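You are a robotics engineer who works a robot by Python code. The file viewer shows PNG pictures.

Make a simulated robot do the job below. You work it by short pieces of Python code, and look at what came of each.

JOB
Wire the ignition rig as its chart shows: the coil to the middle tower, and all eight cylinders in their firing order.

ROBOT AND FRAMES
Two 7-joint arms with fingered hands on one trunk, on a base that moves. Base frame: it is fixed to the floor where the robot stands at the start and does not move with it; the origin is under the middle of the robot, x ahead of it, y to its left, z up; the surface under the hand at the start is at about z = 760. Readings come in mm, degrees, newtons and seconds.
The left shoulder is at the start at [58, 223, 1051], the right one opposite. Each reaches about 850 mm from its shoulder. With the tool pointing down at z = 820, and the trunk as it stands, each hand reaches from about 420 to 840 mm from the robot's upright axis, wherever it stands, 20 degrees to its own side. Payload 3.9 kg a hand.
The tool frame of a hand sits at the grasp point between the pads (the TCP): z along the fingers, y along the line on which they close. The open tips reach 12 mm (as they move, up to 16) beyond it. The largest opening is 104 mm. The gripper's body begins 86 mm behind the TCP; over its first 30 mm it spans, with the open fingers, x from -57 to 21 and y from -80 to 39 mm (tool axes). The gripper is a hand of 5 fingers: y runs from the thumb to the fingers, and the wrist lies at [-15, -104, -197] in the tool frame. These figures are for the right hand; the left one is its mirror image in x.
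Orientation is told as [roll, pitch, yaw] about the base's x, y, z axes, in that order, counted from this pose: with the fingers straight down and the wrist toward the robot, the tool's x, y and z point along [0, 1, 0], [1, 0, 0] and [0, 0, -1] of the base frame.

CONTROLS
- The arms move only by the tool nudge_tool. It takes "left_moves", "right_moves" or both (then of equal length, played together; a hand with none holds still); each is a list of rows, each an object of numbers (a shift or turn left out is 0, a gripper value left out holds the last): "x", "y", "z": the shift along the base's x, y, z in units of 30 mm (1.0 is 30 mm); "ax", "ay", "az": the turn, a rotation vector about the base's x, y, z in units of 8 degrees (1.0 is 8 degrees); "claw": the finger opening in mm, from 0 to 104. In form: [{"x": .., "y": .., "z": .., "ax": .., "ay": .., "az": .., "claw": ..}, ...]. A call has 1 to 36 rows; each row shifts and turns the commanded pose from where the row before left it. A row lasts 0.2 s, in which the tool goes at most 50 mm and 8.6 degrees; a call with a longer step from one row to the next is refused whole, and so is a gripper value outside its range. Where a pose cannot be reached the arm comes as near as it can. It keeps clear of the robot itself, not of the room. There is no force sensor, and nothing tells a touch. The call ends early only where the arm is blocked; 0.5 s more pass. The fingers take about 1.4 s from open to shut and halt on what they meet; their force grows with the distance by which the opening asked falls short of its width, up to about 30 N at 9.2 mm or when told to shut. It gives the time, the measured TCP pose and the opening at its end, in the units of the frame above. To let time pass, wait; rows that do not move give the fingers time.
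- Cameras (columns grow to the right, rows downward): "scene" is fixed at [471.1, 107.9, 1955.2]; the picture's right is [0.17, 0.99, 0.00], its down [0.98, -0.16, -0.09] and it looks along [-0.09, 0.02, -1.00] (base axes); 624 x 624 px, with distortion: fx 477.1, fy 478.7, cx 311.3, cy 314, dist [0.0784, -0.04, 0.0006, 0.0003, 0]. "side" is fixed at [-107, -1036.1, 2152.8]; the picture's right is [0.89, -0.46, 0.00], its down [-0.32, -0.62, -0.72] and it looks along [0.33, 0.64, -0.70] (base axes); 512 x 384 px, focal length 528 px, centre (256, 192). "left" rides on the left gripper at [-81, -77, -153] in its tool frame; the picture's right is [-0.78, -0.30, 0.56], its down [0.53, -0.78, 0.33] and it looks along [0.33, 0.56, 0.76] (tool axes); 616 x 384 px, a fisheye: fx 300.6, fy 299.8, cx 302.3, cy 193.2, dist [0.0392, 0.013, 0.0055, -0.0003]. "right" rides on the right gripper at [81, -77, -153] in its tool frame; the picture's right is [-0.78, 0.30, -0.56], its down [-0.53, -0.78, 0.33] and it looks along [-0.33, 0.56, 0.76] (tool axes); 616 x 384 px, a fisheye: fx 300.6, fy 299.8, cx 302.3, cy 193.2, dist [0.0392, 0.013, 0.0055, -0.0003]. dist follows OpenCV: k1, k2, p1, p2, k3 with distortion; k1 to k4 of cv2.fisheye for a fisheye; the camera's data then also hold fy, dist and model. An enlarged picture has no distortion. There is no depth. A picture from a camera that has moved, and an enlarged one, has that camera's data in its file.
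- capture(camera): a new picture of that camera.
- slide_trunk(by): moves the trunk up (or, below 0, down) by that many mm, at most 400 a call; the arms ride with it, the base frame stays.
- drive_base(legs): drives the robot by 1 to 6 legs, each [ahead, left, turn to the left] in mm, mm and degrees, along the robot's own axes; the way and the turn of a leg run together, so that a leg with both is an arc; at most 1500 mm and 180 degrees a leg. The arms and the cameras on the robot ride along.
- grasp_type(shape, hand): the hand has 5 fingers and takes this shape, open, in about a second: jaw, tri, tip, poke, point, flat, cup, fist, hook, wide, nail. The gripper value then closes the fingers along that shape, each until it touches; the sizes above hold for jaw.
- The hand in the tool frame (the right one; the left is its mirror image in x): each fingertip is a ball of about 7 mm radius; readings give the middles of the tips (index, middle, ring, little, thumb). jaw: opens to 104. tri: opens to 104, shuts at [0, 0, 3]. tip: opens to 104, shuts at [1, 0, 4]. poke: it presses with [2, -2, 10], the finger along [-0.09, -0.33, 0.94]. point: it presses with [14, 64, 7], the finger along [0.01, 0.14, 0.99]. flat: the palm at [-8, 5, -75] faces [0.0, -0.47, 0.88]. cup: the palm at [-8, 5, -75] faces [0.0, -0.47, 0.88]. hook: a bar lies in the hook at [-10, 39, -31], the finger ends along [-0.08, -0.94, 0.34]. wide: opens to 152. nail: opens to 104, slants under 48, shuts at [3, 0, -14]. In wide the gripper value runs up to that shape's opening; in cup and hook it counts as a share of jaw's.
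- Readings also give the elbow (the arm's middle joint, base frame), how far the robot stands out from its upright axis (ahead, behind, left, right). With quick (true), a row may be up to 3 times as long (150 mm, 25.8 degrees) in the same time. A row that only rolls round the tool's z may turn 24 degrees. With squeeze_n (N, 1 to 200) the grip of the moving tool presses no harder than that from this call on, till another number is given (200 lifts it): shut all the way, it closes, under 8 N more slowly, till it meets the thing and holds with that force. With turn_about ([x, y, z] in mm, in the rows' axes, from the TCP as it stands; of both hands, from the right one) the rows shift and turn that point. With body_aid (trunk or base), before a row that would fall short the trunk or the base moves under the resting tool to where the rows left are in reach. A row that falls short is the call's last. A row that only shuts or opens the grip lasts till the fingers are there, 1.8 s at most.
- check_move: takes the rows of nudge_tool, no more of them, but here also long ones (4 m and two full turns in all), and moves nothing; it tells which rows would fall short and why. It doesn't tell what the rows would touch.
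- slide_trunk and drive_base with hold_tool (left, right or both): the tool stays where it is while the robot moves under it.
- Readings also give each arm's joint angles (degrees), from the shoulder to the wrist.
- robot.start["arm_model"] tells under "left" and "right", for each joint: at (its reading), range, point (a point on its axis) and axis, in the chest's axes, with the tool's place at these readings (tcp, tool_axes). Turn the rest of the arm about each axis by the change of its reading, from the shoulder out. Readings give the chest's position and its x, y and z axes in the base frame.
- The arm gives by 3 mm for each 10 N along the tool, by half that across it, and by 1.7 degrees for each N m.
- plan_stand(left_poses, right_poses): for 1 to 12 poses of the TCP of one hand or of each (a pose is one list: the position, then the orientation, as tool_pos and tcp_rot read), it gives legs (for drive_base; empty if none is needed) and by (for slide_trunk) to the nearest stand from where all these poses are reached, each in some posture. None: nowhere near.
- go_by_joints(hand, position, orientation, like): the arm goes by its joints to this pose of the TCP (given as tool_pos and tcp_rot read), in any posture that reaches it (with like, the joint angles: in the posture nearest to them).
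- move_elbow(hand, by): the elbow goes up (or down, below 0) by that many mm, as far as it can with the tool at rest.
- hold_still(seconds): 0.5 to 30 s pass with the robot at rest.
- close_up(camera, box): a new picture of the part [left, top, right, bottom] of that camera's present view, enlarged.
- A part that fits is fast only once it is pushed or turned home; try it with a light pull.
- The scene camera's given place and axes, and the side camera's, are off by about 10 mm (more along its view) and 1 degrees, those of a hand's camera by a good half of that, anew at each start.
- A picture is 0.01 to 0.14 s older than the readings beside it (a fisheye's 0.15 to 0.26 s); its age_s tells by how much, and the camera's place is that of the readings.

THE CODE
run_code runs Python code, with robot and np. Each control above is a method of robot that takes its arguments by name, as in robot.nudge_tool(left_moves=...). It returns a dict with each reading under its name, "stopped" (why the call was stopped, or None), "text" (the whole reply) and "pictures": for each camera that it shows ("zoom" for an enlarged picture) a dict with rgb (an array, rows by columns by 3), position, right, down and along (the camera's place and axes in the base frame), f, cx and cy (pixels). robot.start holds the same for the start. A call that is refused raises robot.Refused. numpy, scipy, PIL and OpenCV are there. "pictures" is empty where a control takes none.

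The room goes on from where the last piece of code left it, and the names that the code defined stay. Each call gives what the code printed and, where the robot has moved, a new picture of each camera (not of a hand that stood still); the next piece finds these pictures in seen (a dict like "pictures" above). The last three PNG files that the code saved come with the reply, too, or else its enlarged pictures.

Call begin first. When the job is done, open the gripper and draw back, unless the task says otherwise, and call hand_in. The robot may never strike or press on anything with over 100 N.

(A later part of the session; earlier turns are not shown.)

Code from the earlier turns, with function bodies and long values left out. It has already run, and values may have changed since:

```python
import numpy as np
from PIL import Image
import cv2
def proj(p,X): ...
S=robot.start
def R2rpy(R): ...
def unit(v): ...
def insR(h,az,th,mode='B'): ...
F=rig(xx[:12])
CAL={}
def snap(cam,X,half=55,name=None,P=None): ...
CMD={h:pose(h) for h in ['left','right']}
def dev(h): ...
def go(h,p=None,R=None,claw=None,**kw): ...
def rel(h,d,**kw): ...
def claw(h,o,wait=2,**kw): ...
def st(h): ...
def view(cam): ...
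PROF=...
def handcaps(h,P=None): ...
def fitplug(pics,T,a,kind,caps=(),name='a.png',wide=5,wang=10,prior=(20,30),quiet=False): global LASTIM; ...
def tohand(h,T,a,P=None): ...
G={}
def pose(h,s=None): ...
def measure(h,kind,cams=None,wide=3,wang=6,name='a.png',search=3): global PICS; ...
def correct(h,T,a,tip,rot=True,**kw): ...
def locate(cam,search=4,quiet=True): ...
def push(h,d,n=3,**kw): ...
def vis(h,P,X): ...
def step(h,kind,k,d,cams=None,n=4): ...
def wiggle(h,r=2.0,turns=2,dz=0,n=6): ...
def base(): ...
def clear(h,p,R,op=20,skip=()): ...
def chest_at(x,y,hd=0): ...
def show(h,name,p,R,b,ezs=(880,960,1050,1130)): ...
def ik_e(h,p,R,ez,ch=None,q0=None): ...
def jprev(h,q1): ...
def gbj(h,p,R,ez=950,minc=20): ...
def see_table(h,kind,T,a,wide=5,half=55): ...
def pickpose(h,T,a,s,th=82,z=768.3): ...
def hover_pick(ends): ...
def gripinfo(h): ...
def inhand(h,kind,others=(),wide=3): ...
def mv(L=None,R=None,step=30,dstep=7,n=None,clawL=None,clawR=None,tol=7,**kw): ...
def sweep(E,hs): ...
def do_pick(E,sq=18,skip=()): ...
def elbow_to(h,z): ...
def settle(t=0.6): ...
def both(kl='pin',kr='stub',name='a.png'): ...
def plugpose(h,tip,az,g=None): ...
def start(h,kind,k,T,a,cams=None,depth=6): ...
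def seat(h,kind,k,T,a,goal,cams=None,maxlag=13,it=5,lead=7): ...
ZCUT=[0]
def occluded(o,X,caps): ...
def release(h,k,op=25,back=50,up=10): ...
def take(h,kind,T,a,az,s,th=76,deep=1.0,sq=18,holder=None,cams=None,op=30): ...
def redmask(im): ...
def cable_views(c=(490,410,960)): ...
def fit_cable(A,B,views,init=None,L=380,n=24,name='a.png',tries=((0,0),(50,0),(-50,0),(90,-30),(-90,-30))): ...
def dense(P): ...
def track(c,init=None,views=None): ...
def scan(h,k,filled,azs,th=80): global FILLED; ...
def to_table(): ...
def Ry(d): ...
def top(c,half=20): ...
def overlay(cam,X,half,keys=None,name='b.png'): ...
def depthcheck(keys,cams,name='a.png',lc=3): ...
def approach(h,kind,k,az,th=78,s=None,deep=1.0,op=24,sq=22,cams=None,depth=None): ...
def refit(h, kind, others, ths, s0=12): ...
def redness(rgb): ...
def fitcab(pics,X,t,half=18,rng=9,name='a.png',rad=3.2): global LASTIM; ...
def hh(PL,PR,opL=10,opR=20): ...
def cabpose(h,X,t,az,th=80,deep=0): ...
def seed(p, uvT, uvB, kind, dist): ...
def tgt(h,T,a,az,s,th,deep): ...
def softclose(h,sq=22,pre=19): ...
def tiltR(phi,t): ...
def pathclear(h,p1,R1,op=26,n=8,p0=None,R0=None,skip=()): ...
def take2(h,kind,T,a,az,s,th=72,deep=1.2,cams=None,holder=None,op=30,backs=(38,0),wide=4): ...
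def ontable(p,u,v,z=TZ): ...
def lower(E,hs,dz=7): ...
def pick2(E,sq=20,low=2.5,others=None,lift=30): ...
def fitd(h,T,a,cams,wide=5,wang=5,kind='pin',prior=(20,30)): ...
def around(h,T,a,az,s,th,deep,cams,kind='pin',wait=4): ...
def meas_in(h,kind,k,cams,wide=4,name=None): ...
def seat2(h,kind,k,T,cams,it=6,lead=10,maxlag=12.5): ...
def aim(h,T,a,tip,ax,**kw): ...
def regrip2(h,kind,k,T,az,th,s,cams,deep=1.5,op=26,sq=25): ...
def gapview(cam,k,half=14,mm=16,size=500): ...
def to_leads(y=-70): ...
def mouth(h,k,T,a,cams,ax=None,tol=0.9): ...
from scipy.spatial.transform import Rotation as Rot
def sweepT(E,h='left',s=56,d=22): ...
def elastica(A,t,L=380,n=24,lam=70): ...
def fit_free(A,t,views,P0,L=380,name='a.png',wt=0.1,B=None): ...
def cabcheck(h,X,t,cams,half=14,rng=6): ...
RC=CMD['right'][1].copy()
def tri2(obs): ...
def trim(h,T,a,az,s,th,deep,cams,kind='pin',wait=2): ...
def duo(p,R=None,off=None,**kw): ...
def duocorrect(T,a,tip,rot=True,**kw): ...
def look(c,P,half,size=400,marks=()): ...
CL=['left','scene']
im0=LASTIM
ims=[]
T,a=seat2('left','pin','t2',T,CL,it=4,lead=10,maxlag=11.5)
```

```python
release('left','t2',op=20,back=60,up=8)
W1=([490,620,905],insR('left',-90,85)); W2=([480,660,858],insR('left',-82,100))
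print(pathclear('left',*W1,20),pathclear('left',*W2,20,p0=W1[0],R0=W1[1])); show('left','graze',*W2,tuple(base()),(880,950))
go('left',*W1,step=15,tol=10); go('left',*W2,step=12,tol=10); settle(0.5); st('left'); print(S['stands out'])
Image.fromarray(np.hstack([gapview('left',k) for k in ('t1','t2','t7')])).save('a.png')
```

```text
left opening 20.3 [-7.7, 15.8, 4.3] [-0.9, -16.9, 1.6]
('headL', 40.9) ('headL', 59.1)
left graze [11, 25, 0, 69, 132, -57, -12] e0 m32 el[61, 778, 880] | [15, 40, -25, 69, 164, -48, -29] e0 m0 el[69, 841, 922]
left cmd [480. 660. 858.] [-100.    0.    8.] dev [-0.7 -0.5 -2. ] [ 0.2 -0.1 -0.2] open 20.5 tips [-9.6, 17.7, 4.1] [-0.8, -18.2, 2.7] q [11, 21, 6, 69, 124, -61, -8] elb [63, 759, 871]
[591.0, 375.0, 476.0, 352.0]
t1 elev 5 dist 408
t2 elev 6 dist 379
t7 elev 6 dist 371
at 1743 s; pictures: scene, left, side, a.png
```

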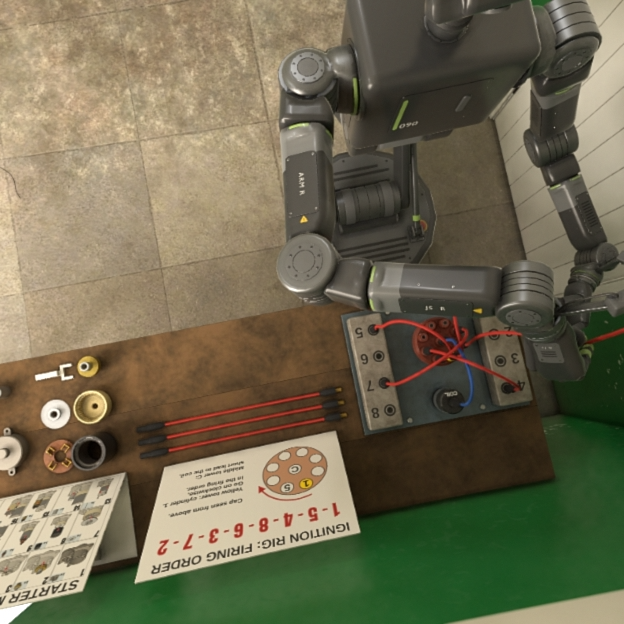

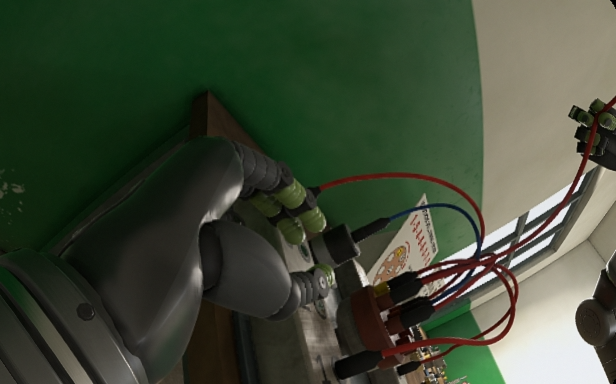

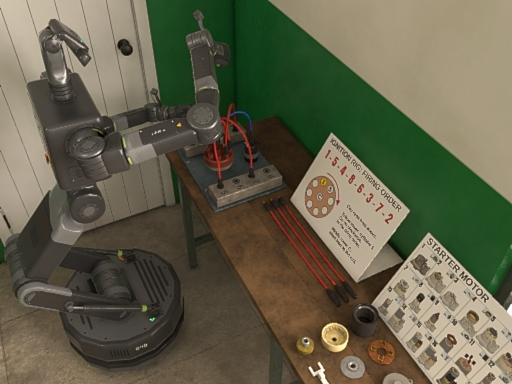

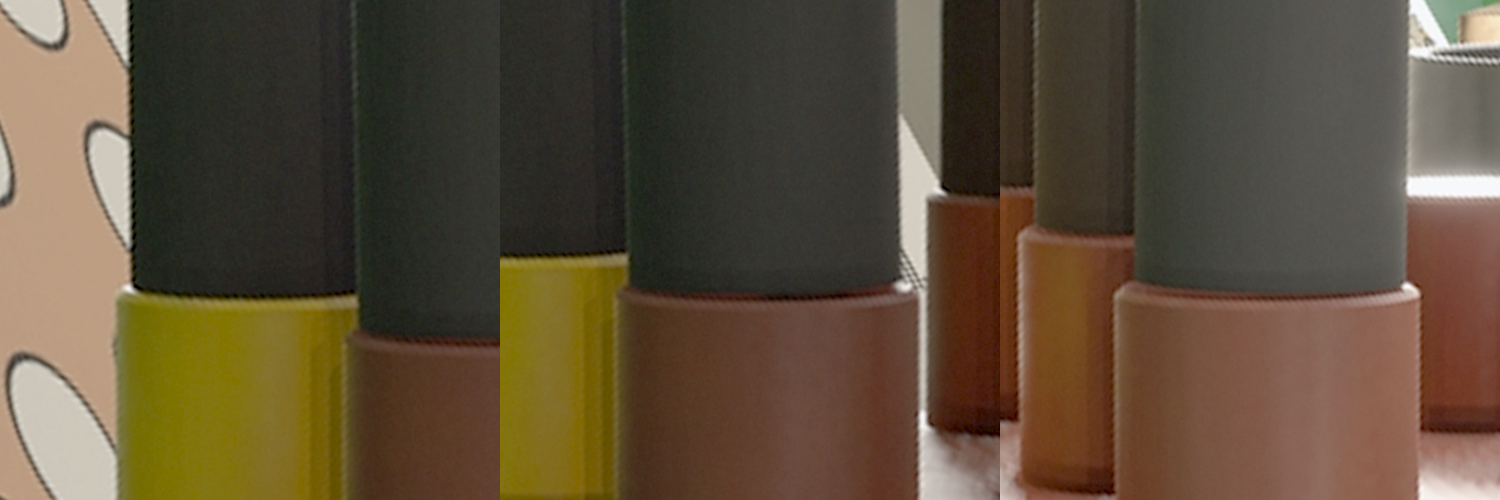

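```python
st('right'); b=tuple(base())
for th in (10,0,-12):
    Rc=Rot.from_euler('x',th-43,degrees=True).as_matrix()@RC
    show('right','crane %d'%th,[515,545,1130],Rc,b,(1200,1260,1320))
for th in (40,55):
    show('left','take %d'%th,[485,635,1060],insR('left',-90,th),b,(950,1020,1100))
print(np.array(view('left')['position']))
```

```text
right cmd [ 522.4  542.7 1179.6] [42.9 10.  -4.1] dev [ 0.   1.3 -2.7] [0.2 0.  0. ] open 0.0 tips [9.0, 3.4, 4.3] [-0.1, -11.5, 4.3] q [100, 14, -72, 83, 73, -68, 95] elb [326, 138, 1220]
right crane 10 [96, -7, -62, 66, 52, -101, 76] e0 m14 el[327, 256, 1200] | [108, -3, -81, 66, 72, -89, 82] e0 m20 el[319, 235, 1260] | [120, -3, -101, 66, 91, -76, 84] e0 m20 el[295, 237, 1320]
right crane 0 [96, -15, -58, 57, 41, -108, 67] e0 m7 el[315, 297, 1200] | [108, -10, -80, 57, 67, -97, 75] e0 m13 el[311, 275, 1260] | [121, -11, -103, 57, 92, -83, 77] e0 m12 el[286, 277, 1320]
right crane -12 [98, -23, -58, 45, 32, -111, 57] e0 m0 el[296, 341, 1210] | [109, -19, -82, 45, 62, -103, 65] e0 m4 el[293, 325, 1260] | [124, -21, -113, 45, 98, -88, 68] e0 m2 el[263, 332, 1320]
left take 40 [43, 19, 8, 107, 53, -104, 33] e0 m11 el[212, 754, 950] | [46, 48, -17, 107, 74, -77, 46] e0 m37 el[162, 880, 1020] | [62, 63, -45, 107, 85, -58, 50] e0 m37 el[140, 927, 1100]
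left take 55 [35, 32, 3, 105, 73, -83, 40] e0 m32 el[163, 818, 950] | [39, 53, -17, 105, 88, -61, 44] e0 m39 el[129, 899, 1020] | [57, 67, -47, 105, 102, -43, 42] e0 m38 el[115, 938, 1100]
[382.8 814.  907.6]
at 1743 s; pictures: none, as the robot has not moved
```

```python
Rc=Rot.from_euler('x',-43,degrees=True).as_matrix()@RC
print(pathclear('right',[515,535,1130],Rc,5))
go('right',[515,535,1130],Rc,step=6,dstep=3,tol=10); st('right')
go('left',[490,690,930],insR('left',-90,75),step=12,claw=30,tol=10); st('left'); settle(2)
z=snap('scene',[490,620,1070],70); z2=snap('side',[490,620,1070],70); z3=snap('right',[490,620,1070],70)
Image.fromarray(np.hstack([cv2.resize(np.asarray(q['rgb']),(int(np.asarray(q['rgb']).shape[1]*400/np.asarray(q['rgb']).shape[0]),400)) for q in (z,z2,z3)])).save('b.png')
```

```text
('cab4', 121.6)
right cmd [ 515.  535. 1130.] [-0.1  4.5 -9.8] dev [ 2.3  1.3 -1.4] [ 0.2 -0.2  0.2] open 0.0 tips [9.0, 3.4, 4.3] [-0.1, -11.5, 4.3] q [112, -8, -87, 60, 75, -93, 77] elb [309, 261, 1279]
left cmd [490. 690. 930.] [-75.   0.   0.] dev [ 1.   0.2 -1.3] [-0.1  0.1 -0.2] open 28.3 tips [-8.7, 21.6, 3.7] [-0.3, -23.0, 2.2] q [19, 40, -3, 82, 110, -60, 9] elb [85, 852, 936]
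at 1750 s; pictures: scene, right, left, side, b.png
```

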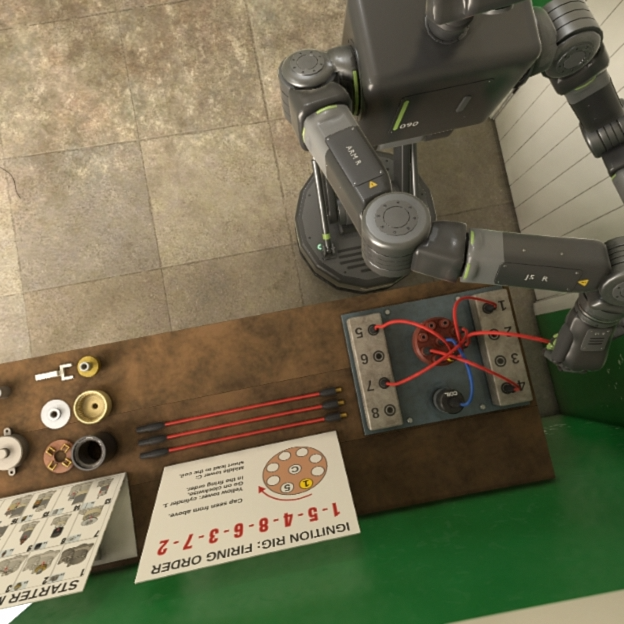

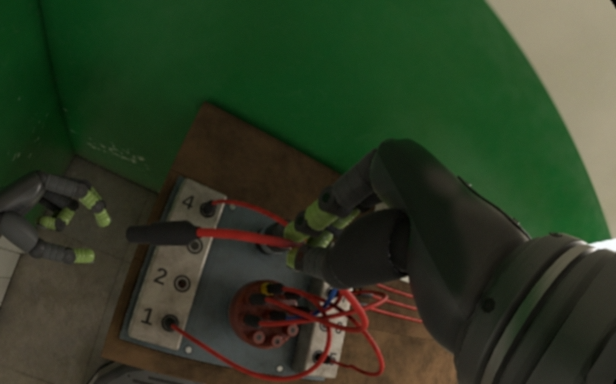

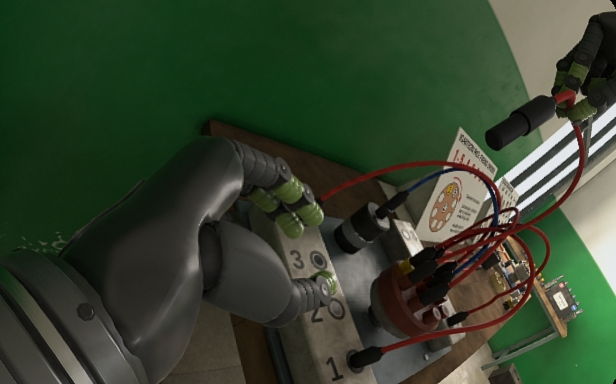

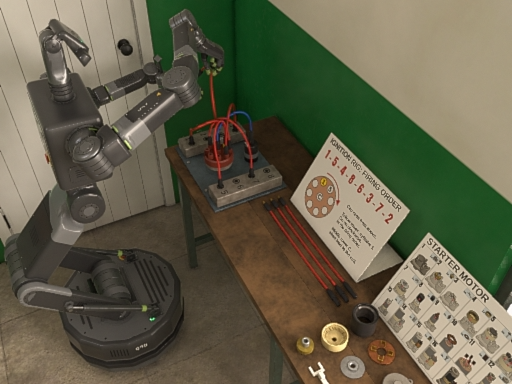

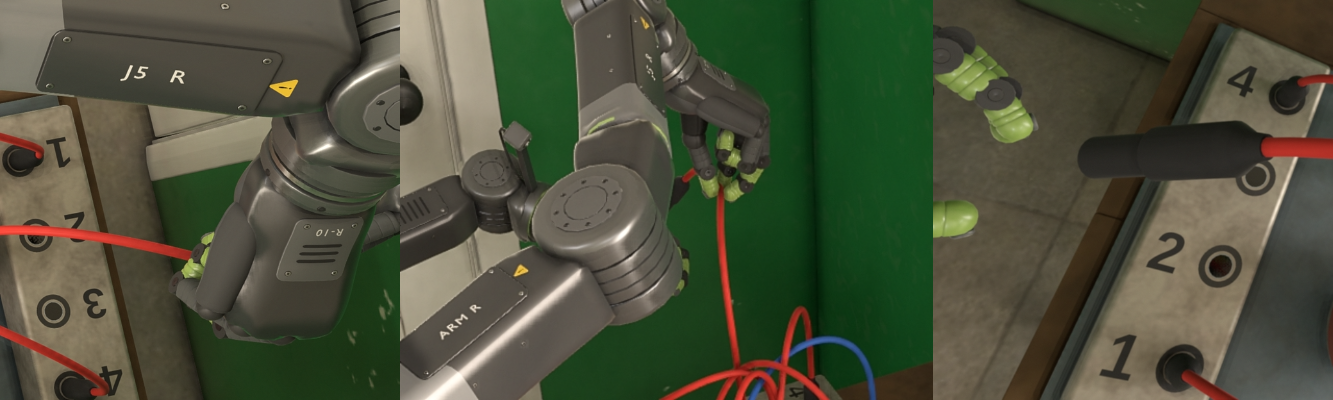

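```python
vl,vr=view('left'),view('right')
T=tri2([(vl,492,141),(vr,130,235)]); B=tri2([(vl,555,101),(vr,198,233)]); print(T,B,np.linalg.norm(T-B))
a=unit(T-B); T=B+a*68
T,a=fitd('left',T,a,['left','right'],wide=6,wang=8,kind='stub'); Image.fromarray(LASTIM).save('a.png')
def takepose(h,T,a,az,s,th,deep):
    # hand z in the vertical plane of azimuth az as far as possible
    return tgt(h,T,a,az,s,th,deep)
for az in (-80,-90,-100):
    p,R=tgt('left',T,a,az,43,76,1.0); print(az,p,R2rpy(R),hh((p,R),CMD['right'],30,5)); show('left','take',p,R,tuple(base()),(1000,1060,1120))
```

```text
[ 493.3  643.3 1049.8] [ 503.3  601.2 1104.8] 69.94531647098542
tip [ 491.8  647.7 1049.9] axis [-0.166, 0.634, -0.755] n [(147, 147), (18, 111)] med 0.03 inl 0.91
-80 [ 499.8  622.1 1084.4] [-35.1   3.   11.1] (-6.0, [-81.0, -80.0, -160.0], [81.0, -77.0, -153.0])
left take [51, 32, -11, 109, 53, -99, 55] e0 m16 el[221, 813, 1000] | [59, 48, -30, 109, 65, -82, 65] e0 m33 el[194, 880, 1060] | [73, 58, -51, 109, 73, -69, 70] e0 m35 el[175, 913, 1120]
-90 [ 500.2  622.  1084.2] [-36.    9.5   3.5] (-20.8, [-81.0, -80.0, -160.0], [81.0, -77.0, -153.0])
left take [54, 24, -4, 100, 54, -109, 45] e0 m6 el[246, 774, 1000] | [61, 44, -28, 100, 73, -88, 55] e0 m27 el[211, 865, 1060] | [74, 55, -50, 100, 84, -73, 58] e0 m42 el[191, 902, 1120]
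-100 [ 500.6  621.9 1084. ] [-37.7  15.9  -4.5] (-16.9, [-81.0, -77.0, -153.0], [81.0, -77.0, -153.0])
left take [58, 20, -1, 90, 56, -115, 38] e0 m0 el[264, 755, 1015] | [63, 39, -25, 90, 78, -96, 46] e0 m19 el[233, 842, 1060] | [76, 50, -50, 90, 93, -80, 48] e0 m35 el[211, 886, 1120]
at 1750 s; pictures: a.png
```

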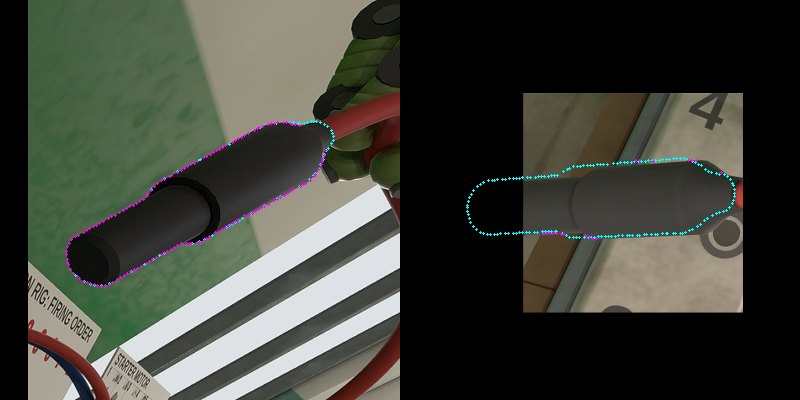

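```python
for az in (-45,-55,-65,-125,-135):
    for th in (76,84):
        p,R=tgt('left',T,a,az,43,th,1.0); print(az,th,np.round(R2rpy(R)),hh((p,R),CMD['right'],30,5))
        if th==76: show('left','take',p,R,tuple(base()),(1000,1060,1120))
```

```text
-45 76 [-39. -19.  39.] (39.0, [-81.0, -77.0, -153.0], [-15.0, -55.0, -130.0])
left take [47, 41, -31, 131, 15, -91, 88] e0 m13 el[186, 849, 1000] | [59, 51, -47, 131, 20, -87, 101] e0 m13 el[184, 888, 1060] | [75, 57, -67, 131, 24, -82, 113] e0 m13 el[181, 909, 1120]
-45 84 [-47. -19.  39.] (59.7, [-81.0, -77.0, -153.0], [-15.0, -71.0, -152.0])
-55 76 [-37. -13.  30.] (32.7, [-81.0, -77.0, -153.0], [-15.0, -71.0, -152.0])
left take [47, 40, -24, 127, 29, -89, 79] e0 m17 el[188, 848, 1000] | [57, 52, -40, 127, 34, -82, 92] e0 m17 el[177, 893, 1060] | [73, 60, -60, 127, 38, -74, 102] e0 m17 el[169, 917, 1120]
-55 84 [-45. -13.  30.] (54.9, [-81.0, -77.0, -153.0], [-15.0, -71.0, -152.0])
-65 76 [-36.  -7.  23.] (27.4, [-81.0, -77.0, -153.0], [81.0, -77.0, -153.0])
left take [48, 38, -18, 121, 41, -91, 70] e0 m23 el[196, 840, 1000] | [57, 51, -34, 121, 48, -79, 81] e0 m23 el[178, 892, 1060] | [72, 60, -55, 121, 52, -69, 90] e0 m23 el[165, 919, 1120]
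-65 84 [-44.  -7.  23.] (34.9, [-81.0, -77.0, -153.0], [81.0, -77.0, -153.0])
-125 76 [-47.  30. -27.] (35.8, [-81.0, -77.0, -153.0], [81.0, -77.0, -153.0])
left take [73, 26, -22, 60, 80, -115, 27] e2 m0 el[284, 780, 1087] | [73, 26, -23, 60, 81, -115, 27] e0 m0 el[285, 780, 1089] | [79, 34, -43, 60, 98, -105, 27] e0 m10 el[273, 815, 1120]
-125 84 [-55.  30. -27.] (54.3, [-81.0, -77.0, -153.0], [81.0, -77.0, -153.0])
-135 76 [-52.  34. -38.] (59.5, [-81.0, -77.0, -153.0], [81.0, -77.0, -153.0])
left take [81, 26, -38, 45, 93, -115, 19] e3 m0 el[295, 776, 1127] | [82, 26, -39, 44, 93, -115, 18] e2 m0 el[296, 775, 1130] | [82, 26, -40, 44, 94, -115, 18] e0 m0 el[296, 775, 1132]
-135 84 [-60.  34. -38.] (64.2, [-9.0, 24.0, 0.0], [9.0, 9.0, 4.0])
at 1750 s; pictures: none, as the robot has not moved
```

```python
p,R=tgt('left',T,a,-60,43,78,1.0); W1=p+[-15,90,0]; W2=p-R[:,2]*25+[-8,28,0]
print([hh((q,R),CMD['right'],30,5)[0] for q in (W1,W2,p)]); show('left','w1',W1,R,tuple(base()),(1000,1060))
go('left',W1,R,step=15,dstep=4,tol=10); st('left'); print(S['stands out'])
go('left',W2,R,step=10,tol=10); settle(1); st('left')
def fitd2(h,T,a,cams,kind='stub',wide=4,wang=5,half=62,prior=(20,30)):
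    c=T-a*(PROF[kind]['L']+8)
    return fitplug([snap(k,c,half if k in CAL else 43) for k in cams],T,a,kind,caps=handcaps('left')+handcaps('right'),name=None,wide=wide,wang=wang,prior=prior)
T,a=fitd2('left',T,a,['left','right'],wide=5); Image.fromarray(LASTIM).save('a.png')
```

```text
[69.8, 46.3, 36.6]
left w1 [34, 50, -3, 122, 49, -80, 65] e0 m22 el[125, 891, 1000] | [39, 64, -16, 122, 53, -69, 75] e0 m22 el[99, 933, 1060]
left cmd [ 483.8  712.1 1084.5] [-38.1 -10.   26.4] dev [ 1.3 -0.3 -2.4] [-0.2  0.2 -0.1] open 28.4 tips [-8.7, 21.6, 3.7] [-0.3, -23.0, 2.2] q [38, 62, -15, 122, 53, -70, 74] elb [100, 924, 1054]
[586.0, 375.0, 593.0, 282.0]
left cmd [ 480.9  662.4 1103.9] [-38.1 -10.   26.4] dev [ 0.1 -0.9 -2.3] [-0.2  0.2 -0.1] open 28.4 tips [-8.7, 21.6, 3.7] [-0.3, -23.0, 2.2] q [48, 55, -21, 126, 48, -80, 80] elb [149, 905, 1048]
tip [ 493.2  643.8 1047.3] axis [-0.159, 0.622, -0.767] n [(134, 136), (119, 152)] med 0.11 inl 0.91
at 1756 s; pictures: scene, left, side, a.png
```

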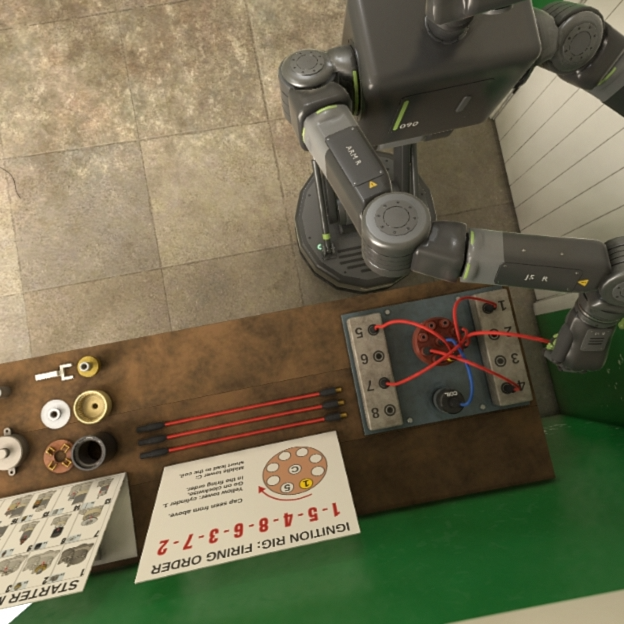

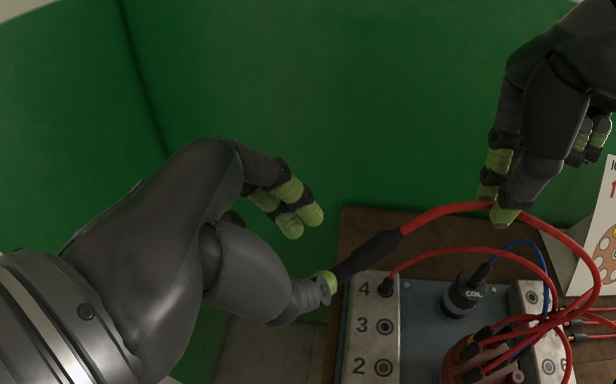

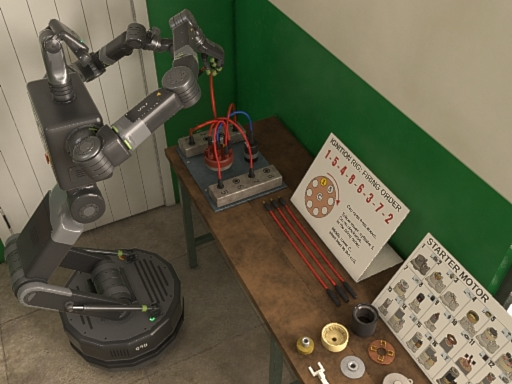

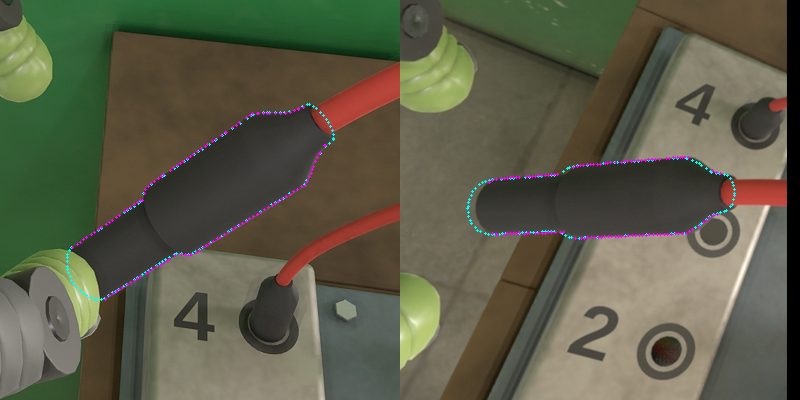

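```python
p,R=tgt('left',T,a,-60,44,78,1.0)
go('left',p-0.7*dev('left')[0],R,step=5,dstep=2); settle(1.5)
T,a=fitd2('left',T,a,['left','right'],wide=4); G['left']=tohand('left',T,a); print(gripinfo('left')); im=LASTIM
T1,a1=fitd2('left',T,a,['left'],wide=2,wang=1,prior=(10,0.5)); g=G['left']; G['left']=tohand('left',T1,a1); print('mono',gripinfo('left')); G['left']=g
def topcheck(h,T,a,s,c):
    z=snap(c,T-a*s,40); im2=np.clip(255*(np.asarray(z['rgb'])/255.)**0.7,0,255).astype(np.uint8).copy(); P=pose(h)
    for q in np.array(S[h+'_fingertips'],float)[[0,1,4]]:
        W=P[0]+P[1]@q; u=proj(z,W)[0]; cv2.circle(im2,(int(u[0]),int(u[1])),int(7*z['f']/np.linalg.norm(W-z['position'])),(0,0,255),1)
    u=proj(z,T-a*s)[0]; cv2.circle(im2,(int(u[0]),int(u[1])),4,(0,255,255),-1); return cv2.resize(im2,(400,400))
Image.fromarray(np.hstack([im,topcheck('left',T,a,44,'right')])).save('a.png'); st('left')
```

```text
tip [ 493.7  642.2 1049.4] axis [-0.147, 0.608, -0.78] n [(65, 107), (127, 153)] med 0.06 inl 0.92
s=41.8 out=-1.5 side=1.2 theta=77
tip [ 494.2  643.8 1047.7] axis [-0.123, 0.607, -0.785] n [(97, 108)] med 0.06 inl 0.95
mono s=44.1 out=-1.8 side=1.1 theta=76
left cmd [ 500.   618.8 1084.8] [-39.1 -10.   26.5] dev [-1.1 -1.2 -0.9] [ 0.  -0.  -0.2] open 28.4 tips [-8.7, 21.6, 3.7] [-0.3, -23.0, 2.2] q [50, 47, -28, 125, 39, -82, 83] elb [178, 876, 1027]
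at 1760 s; pictures: scene, left, side, a.png
```

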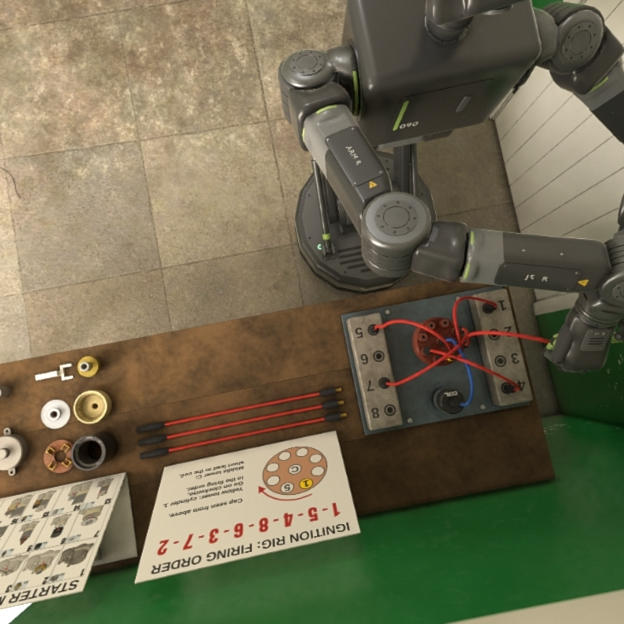

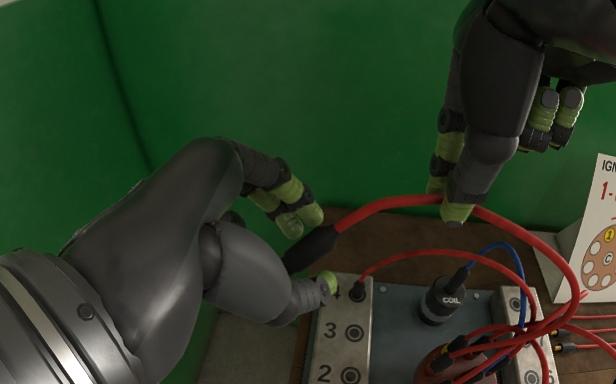

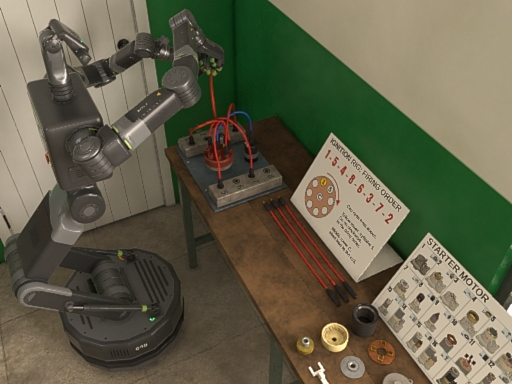

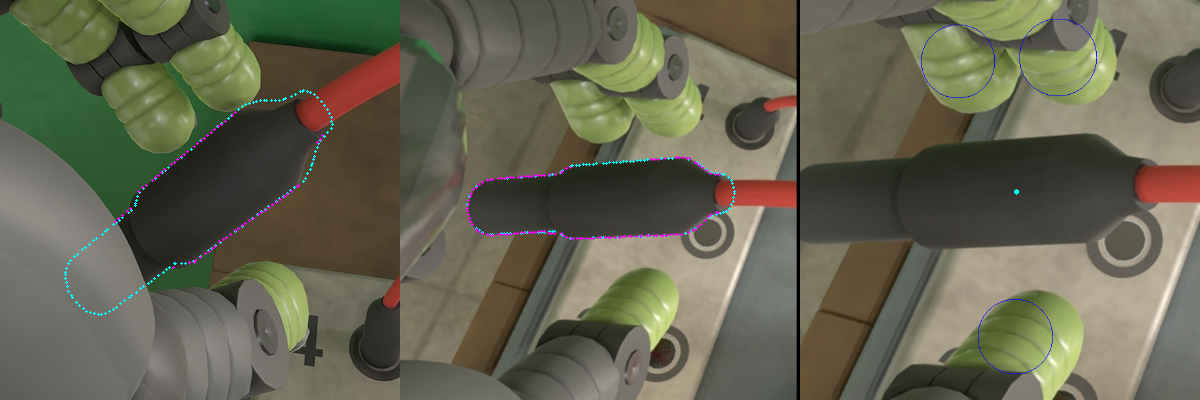

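```python
G['left']=tohand('left',T1,a1)
softclose('left',sq=22)
inhand('left','stub'); im=LASTIM; inhand('left','stub',['right']); Image.fromarray(np.hstack([im,LASTIM])).save('a.png'); st('left')
```

```text
left opening 18.8 [-9.0, 15.7, 2.8] [-0.8, -14.8, 1.6]
left opening 18.4 [-8.2, 15.0, 3.9] [0.0, -13.9, 2.1]
left opening 14.5 [-8.8, 13.6, 4.1] [-1.1, -12.6, 1.9]
  in hand left [42.2 -1.6 12.9] [0.957, -0.02, 0.288] s=43.1 out=-3.2 side=0.2 theta=73
  in hand left [40.4 -3.  11.1] [0.966, -0.058, 0.252] s=41.0 out=-3.0 side=0.4 theta=75
left cmd [ 500.   618.8 1084.8] [-39.1 -10.   26.5] dev [-1.1 -1.3 -0.9] [ 0.  -0.  -0.2] open 14.5 tips [-7.7, 13.8, 2.8] [-1.1, -12.6, 1.9] q [50, 47, -28, 125, 39, -82, 83] elb [178, 876, 1027]
at 1765 s; pictures: scene, left, side, a.png
```

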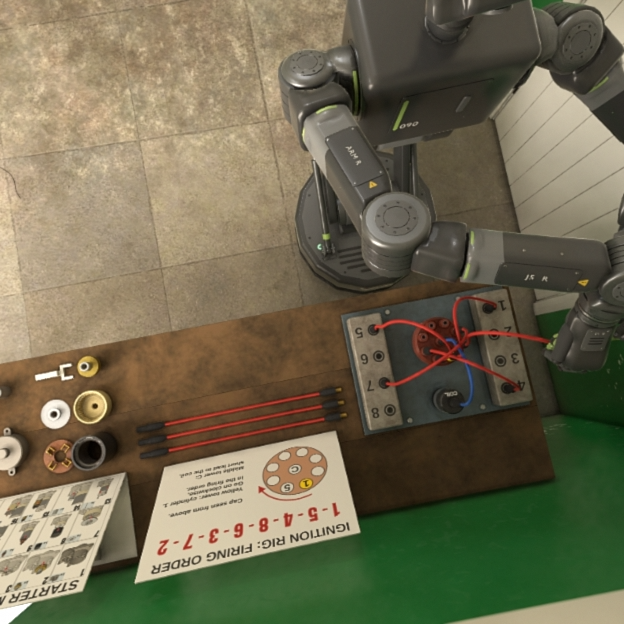

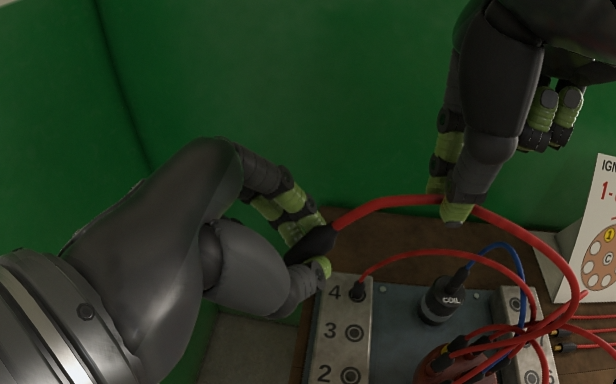

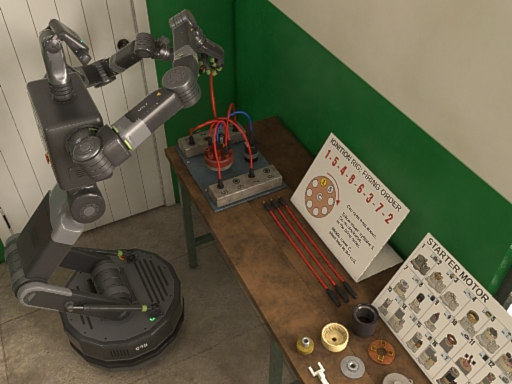

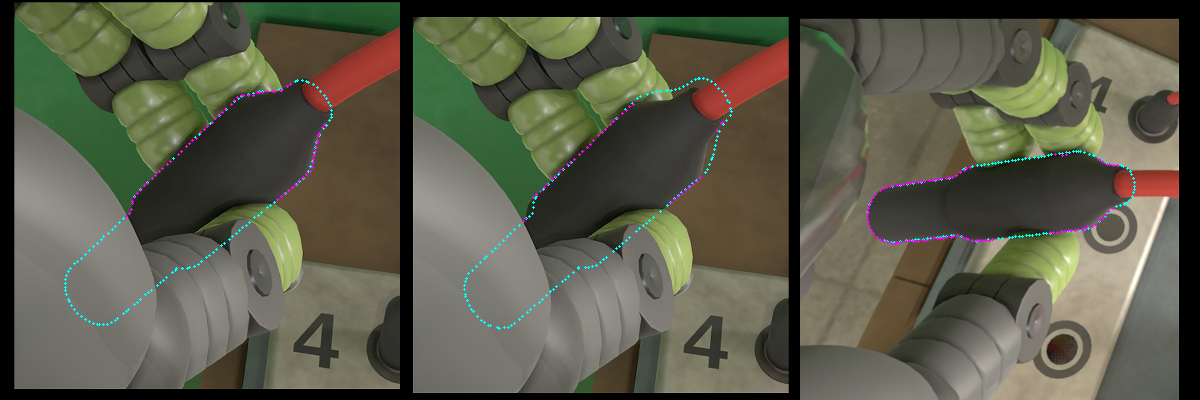

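```python
inhand('left','stub',wide=4)
claw('right',30,wait=1); rel('right',[0,-25,55],step=10,tol=10)
go('right',[600,400,1160],insR('right',90,40),step=15,dstep=4,tol=10); st('right')
pp,RR=plugpose('left',F['w2']+[0,0,25],-82); print(pp,R2rpy(RR),clear('left',pp,RR,14),clear('left',pp-[0,0,45],RR,14))
W1=np.array([490,600,990.]); print(pathclear('left',W1,RR,14),pathclear('left',pp,RR,14,p0=W1,R0=RR))
go('left',W1,RR,step=8,dstep=3,tol=10); go('left',pp,RR,step=8,tol=10); settle(1); st('left')
CL=['left','right','scene','side']
T,a=measure('left','stub',CL,wide=5,wang=7); print(T-F['w2'],gripinfo('left'))
```

```text
in hand left [42.1 -1.8 12.7] [0.958, -0.022, 0.286] s=42.9 out=-3.4 side=0.1 theta=73
right opening 31.8 [9.1, 21.4, 4.3] [-0.4, -23.8, 2.6]
right cmd [ 600.  400. 1160.] [40.  0. -0.] dev [-0.   1.5  0.2] [-0.1 -0.2 -0. ] open 31.8 tips [9.1, 21.4, 4.3] [-0.4, -23.8, 2.6] q [98, 30, -75, 80, 81, -57, 67] elb [300, 52, 1204]
[483.6 553.7 884.4] [-73.4  -1.2   8. ] [('cab1', 30.6), ('w1', 34.6), ('headL', 40.4), ('cap', 77.1)] [('headL', 5.5), ('w1', 17.9), ('cab1', 24.5), ('table', 45.8)]
('cab4', 112.0) ('cab1', 30.6)
left cmd [483.6 553.7 884.4] [-73.4  -1.2   8. ] dev [-0.2 -0.2 -0.4] [ 0.6  0.  -0.2] open 15.1 tips [-8.1, 12.5, 3.8] [-0.2, -13.3, 1.3] q [14, 38, -23, 99, 90, -27, 27] elb [68, 835, 917]
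tip [482.8 552.1 841.3] axis [-0.03, 0.007, -1.0] n [(38, 82), (104, 119), (103, 125), (24, 149)] med 0.14 inl 0.69
  in hand [40.4 -1.8 13.9] [0.957, -0.052, 0.284] hand-cmd [-0.2 -0.2 -0.4]
[-0.  -1.5 25.9] s=41.6 out=-1.6 side=1.4 theta=73
at 1780 s; pictures: scene, right, left, side, a.png
```

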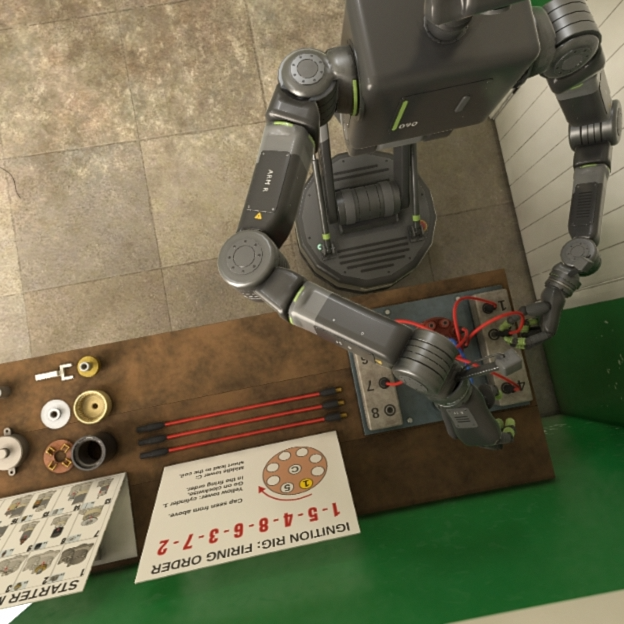

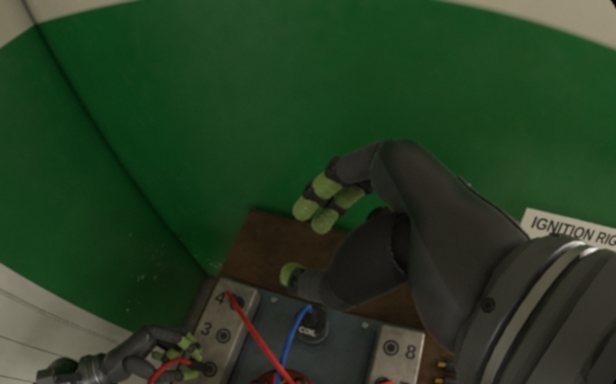

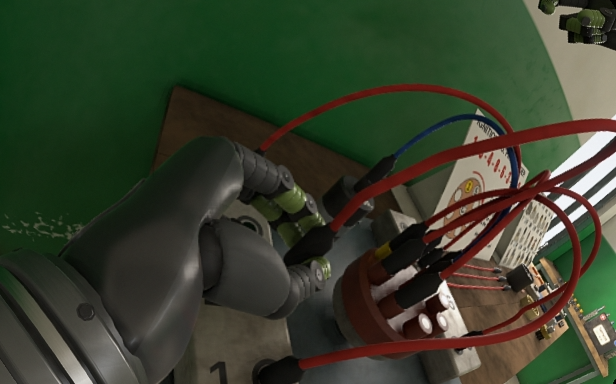

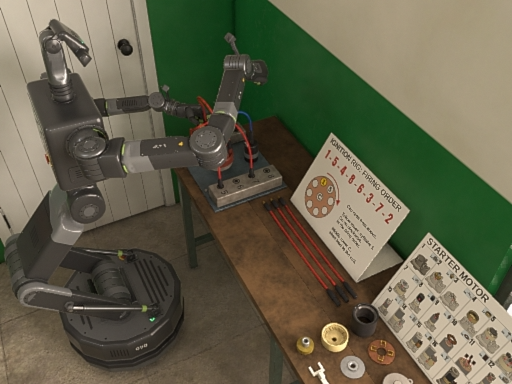

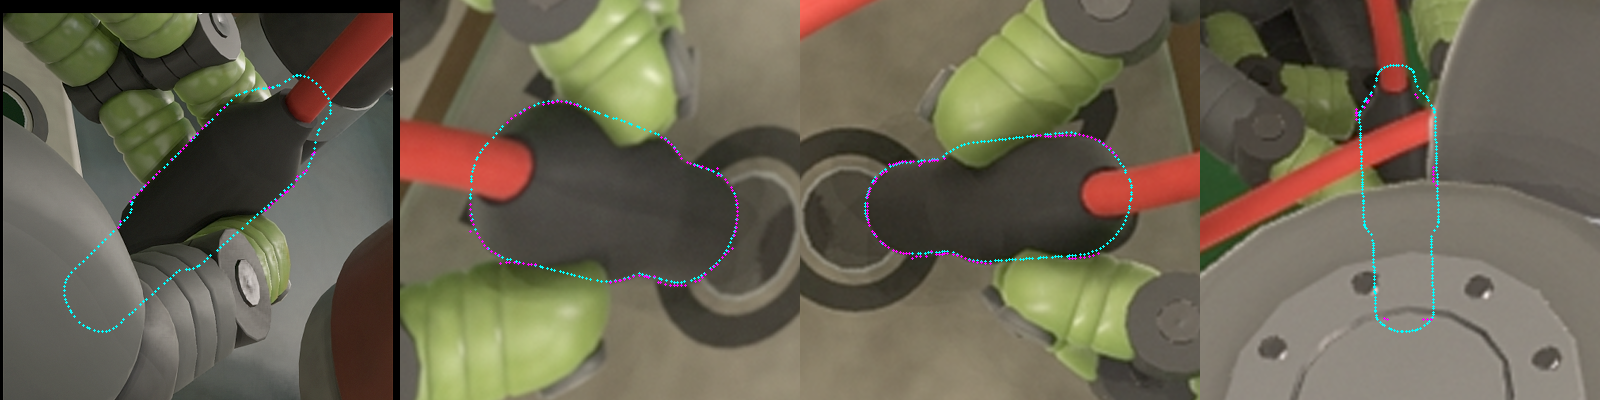

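```python
best=[]
for p in ([480,400,1120],[520,420,1110],[450,430,1120],[560,470,1120],[520,480,1130]):
    for az,th in ((90,40),(110,40),(110,25),(125,35)):
        R=insR('right',az,th); print(p,az,th,vis('right',(np.array(p,float),R),F['w2']+[0,0,20]),vis('right',(np.array(p,float),R),F['C'])[1],clear('right',p,R,30)[0])
c=locate('left',4,quiet=False)
```

```text
[480, 400, 1120] 90 40 (array([226.4, 297.5]), 60, 510) 25 ('cab7', 80.9)
[480, 400, 1120] 110 40 (array([244.2, 271.6]), 36, 518) 21 ('cab5', 79.9)
[480, 400, 1120] 110 25 (array([200.5, 248. ]), 82, 507) 38 ('cab5', 79.3)
[480, 400, 1120] 125 35 (array([247.9, 250. ]), 35, 520) 22 ('cab5', 78.0)
[520, 420, 1110] 90 40 (array([225.8, 322.4]), 62, 488) 30 ('cab4', 72.8)
[520, 420, 1110] 110 40 (array([235. , 294.2]), 51, 496) 33 ('cab4', 71.7)
[520, 420, 1110] 110 25 (array([190.1, 271. ]), 90, 485) 49 ('cab4', 73.4)
[520, 420, 1110] 125 35 (array([232.9, 269.2]), 47, 499) 44 ('cab4', 71.6)
[450, 430, 1120] 90 40 (array([249.7, 286.9]), 35, 505) 9 ('cab5', 89.3)
[450, 430, 1120] 110 40 (array([268.9, 268.7]), 11, 511) 15 ('cab7', 93.2)
[450, 430, 1120] 110 25 (array([226.2, 247.8]), 57, 503) 16 ('cab5', 93.7)
[450, 430, 1120] 125 35 (array([272.2, 253.7]), 11, 512) 17 ('cab7', 95.6)
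[560, 470, 1120] 90 40 (array([247. , 358.7]), 25, 479) -10 ('cab4', 89.0)
[560, 470, 1120] 110 40 (array([242.3, 334. ]), 50, 487) -13 ('cab4', 89.2)
[560, 470, 1120] 110 25 (array([195. , 312.7]), 71, 479) 3 ('cab4', 88.6)
[560, 470, 1120] 125 35 (array([229. , 308.9]), 64, 491) -4 ('cab4', 87.9)
[520, 480, 1130] 90 40 (array([263.7, 337.9]), 46, 489) 16 ('cab4', 95.8)
[520, 480, 1130] 110 40 (array([264.9, 320.3]), 46, 495) 6 ('cab4', 97.8)
[520, 480, 1130] 110 25 (array([218.4, 300.1]), 69, 489) 20 ('cab4', 98.5)
[520, 480, 1130] 125 35 (array([254.4, 301.9]), 41, 497) 8 ('cab4', 99.9)
left no rings
at 1780 s; pictures: 5878_zoom.png, 5879_zoom.png, 5880_zoom.png
```

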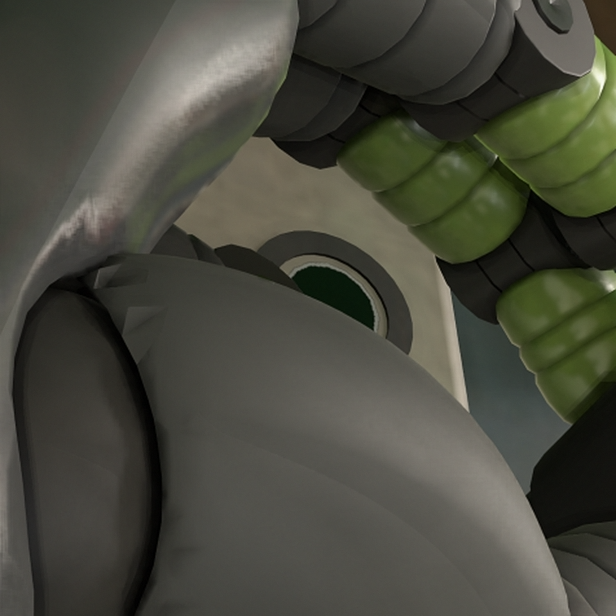

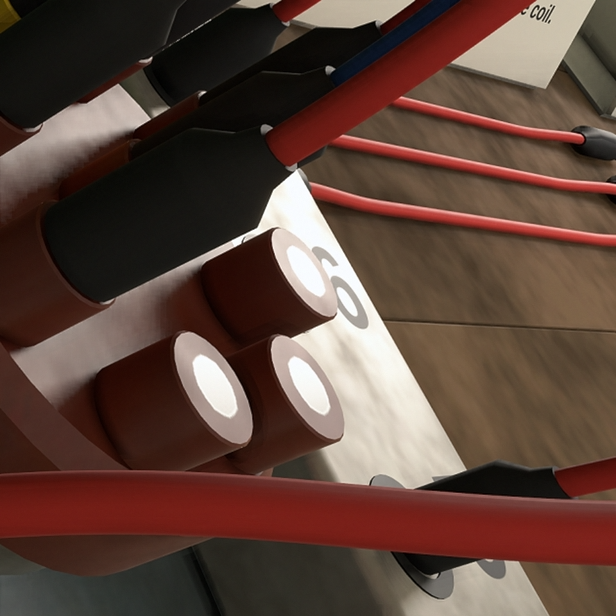

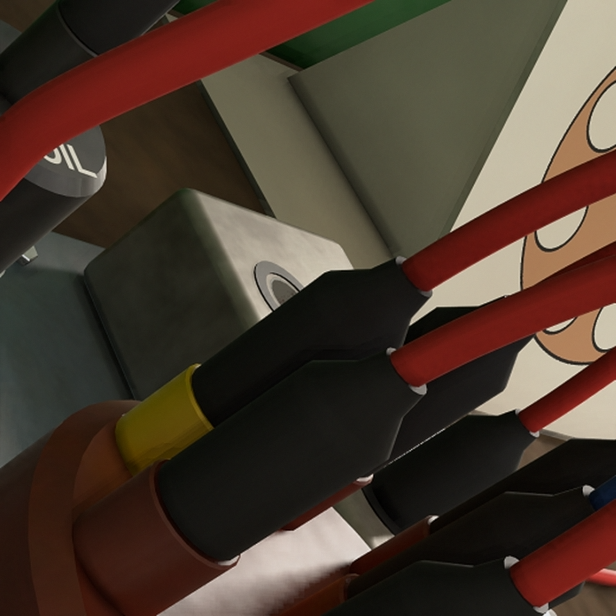

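```python
CL=['left','right','scene']
ZCUT[0]=F['w2'][2]+0.5
correct('left',T,a,F['w2']+[0,0,7]); settle(0.5)
T,a=measure('left','stub',CL,wide=4,wang=4,name=None); print(T-F['w2'],gripinfo('left')); im0=LASTIM
T1,a1=fitplug(PICS[1:],T,a,'stub',caps=handcaps('left'),name=None,wide=2,wang=1,prior=(3,1)); print('right+scene only',T1-F['w2'])
Image.fromarray(im0).save('a.png')
```

```text
tip [483.  550.6 820.3] axis [0.009, -0.057, -0.998] n [(38, 81), (107, 121), (103, 126)] med 0.19 inl 0.69
  in hand [41.9 -1.9 16.7] [0.941, -0.055, 0.335] hand-cmd [-0.5 -0.8 -0.1]
[ 0.3 -3.   5. ] s=43.9 out=-1.7 side=1.5 theta=70
tip [483.  550.2 821.2] axis [0.008, -0.057, -0.998] n [(109, 122), (105, 127)] med 0.18 inl 0.72
right+scene only [ 0.3 -3.3  5.8]
at 1782 s; pictures: scene, left, side, a.png
```

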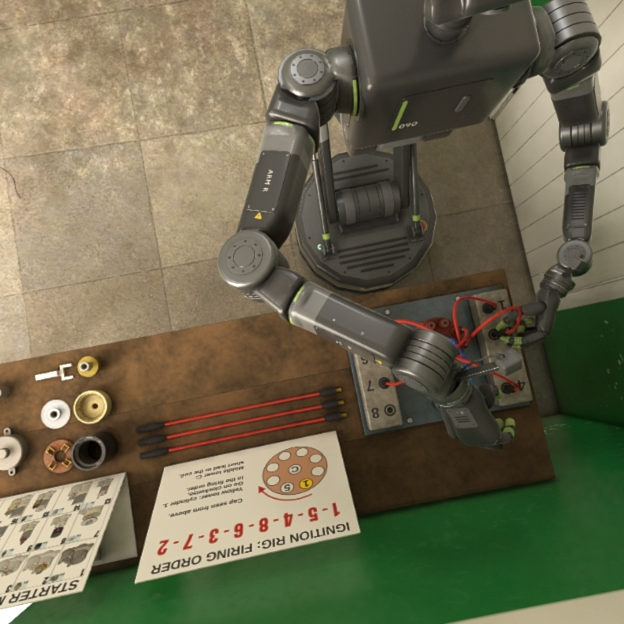

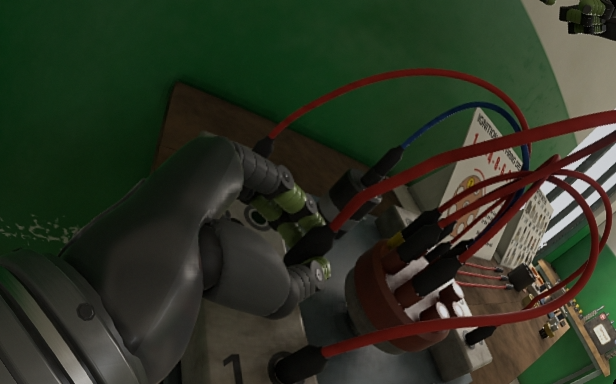

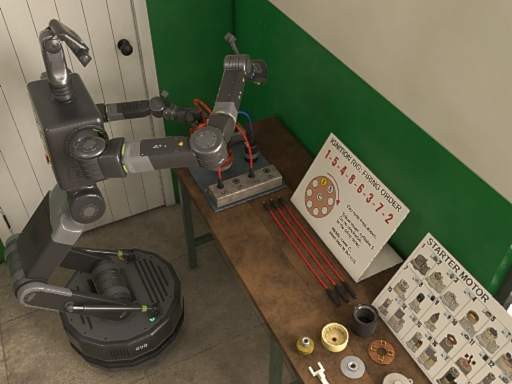

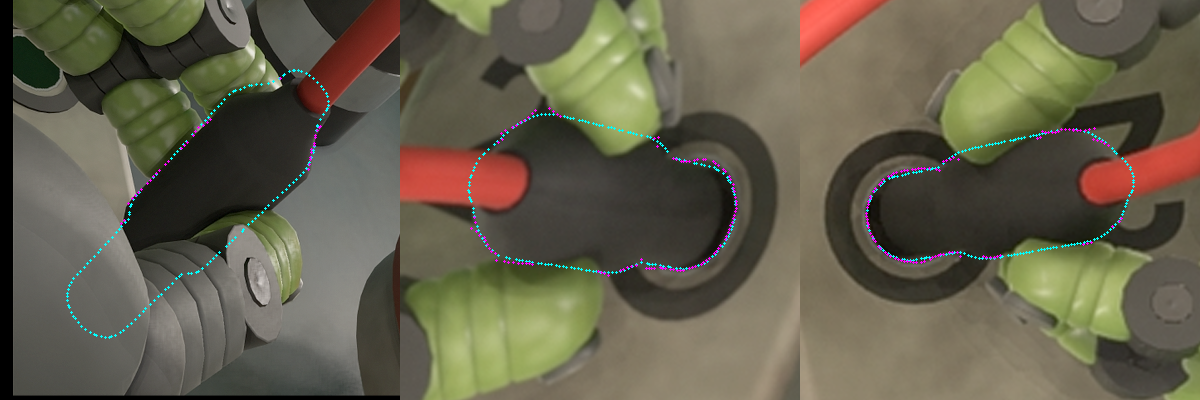

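```python
G['left']=(np.array([41.5,-1.8,13.9]),unit([0.957,-0.045,0.284]))
push('left',[0,0.4,-12],n=6); wiggle('left',1.2,1,dz=2); settle(0.5)
T,a=measure('left','stub',CL,wide=3,wang=4,name=None); print('>>>',T-F['w2'],'lag',dev('left')[0],gripinfo('left')); im0=LASTIM
if dev('left')[0][2]<3:
    push('left',[0,0,-5],n=3); wiggle('left',1.2,1,dz=3); settle(0.5)
    T,a=measure('left','stub',CL,wide=3,wang=4,name=None); print('>>>',T-F['w2'],'lag',dev('left')[0],gripinfo('left'))
Image.fromarray(np.vstack([im0,LASTIM])).save('a.png')
```

```text
tip [483.4 552.2 810.2] axis [0.011, -0.027, -1.0] n [(35, 80), (63, 75), (66, 80)] med 0.16 inl 0.77
  in hand [40.8 -1.5 14.7] [0.95, -0.046, 0.309] hand-cmd [-0.1 -1.3  2.1]
>>> [ 0.6 -1.3 -5.1] lag [-0.1 -1.3  2.1] s=42.2 out=-2.1 side=1.5 theta=72
tip [483.4 552.8 802.4] axis [0.027, -0.05, -0.998] n [(68, 79), (52, 58), (51, 64)] med 0.19 inl 0.63
  in hand [42.  -2.2 15.8] [0.94, -0.041, 0.338] hand-cmd [ 0.1 -0.1  3.8]
>>> [  0.6  -0.7 -13. ] lag [ 0.1 -0.1  3.8] s=43.6 out=-2.7 side=0.6 theta=70
at 1788 s; pictures: scene, left, side, a.png
```

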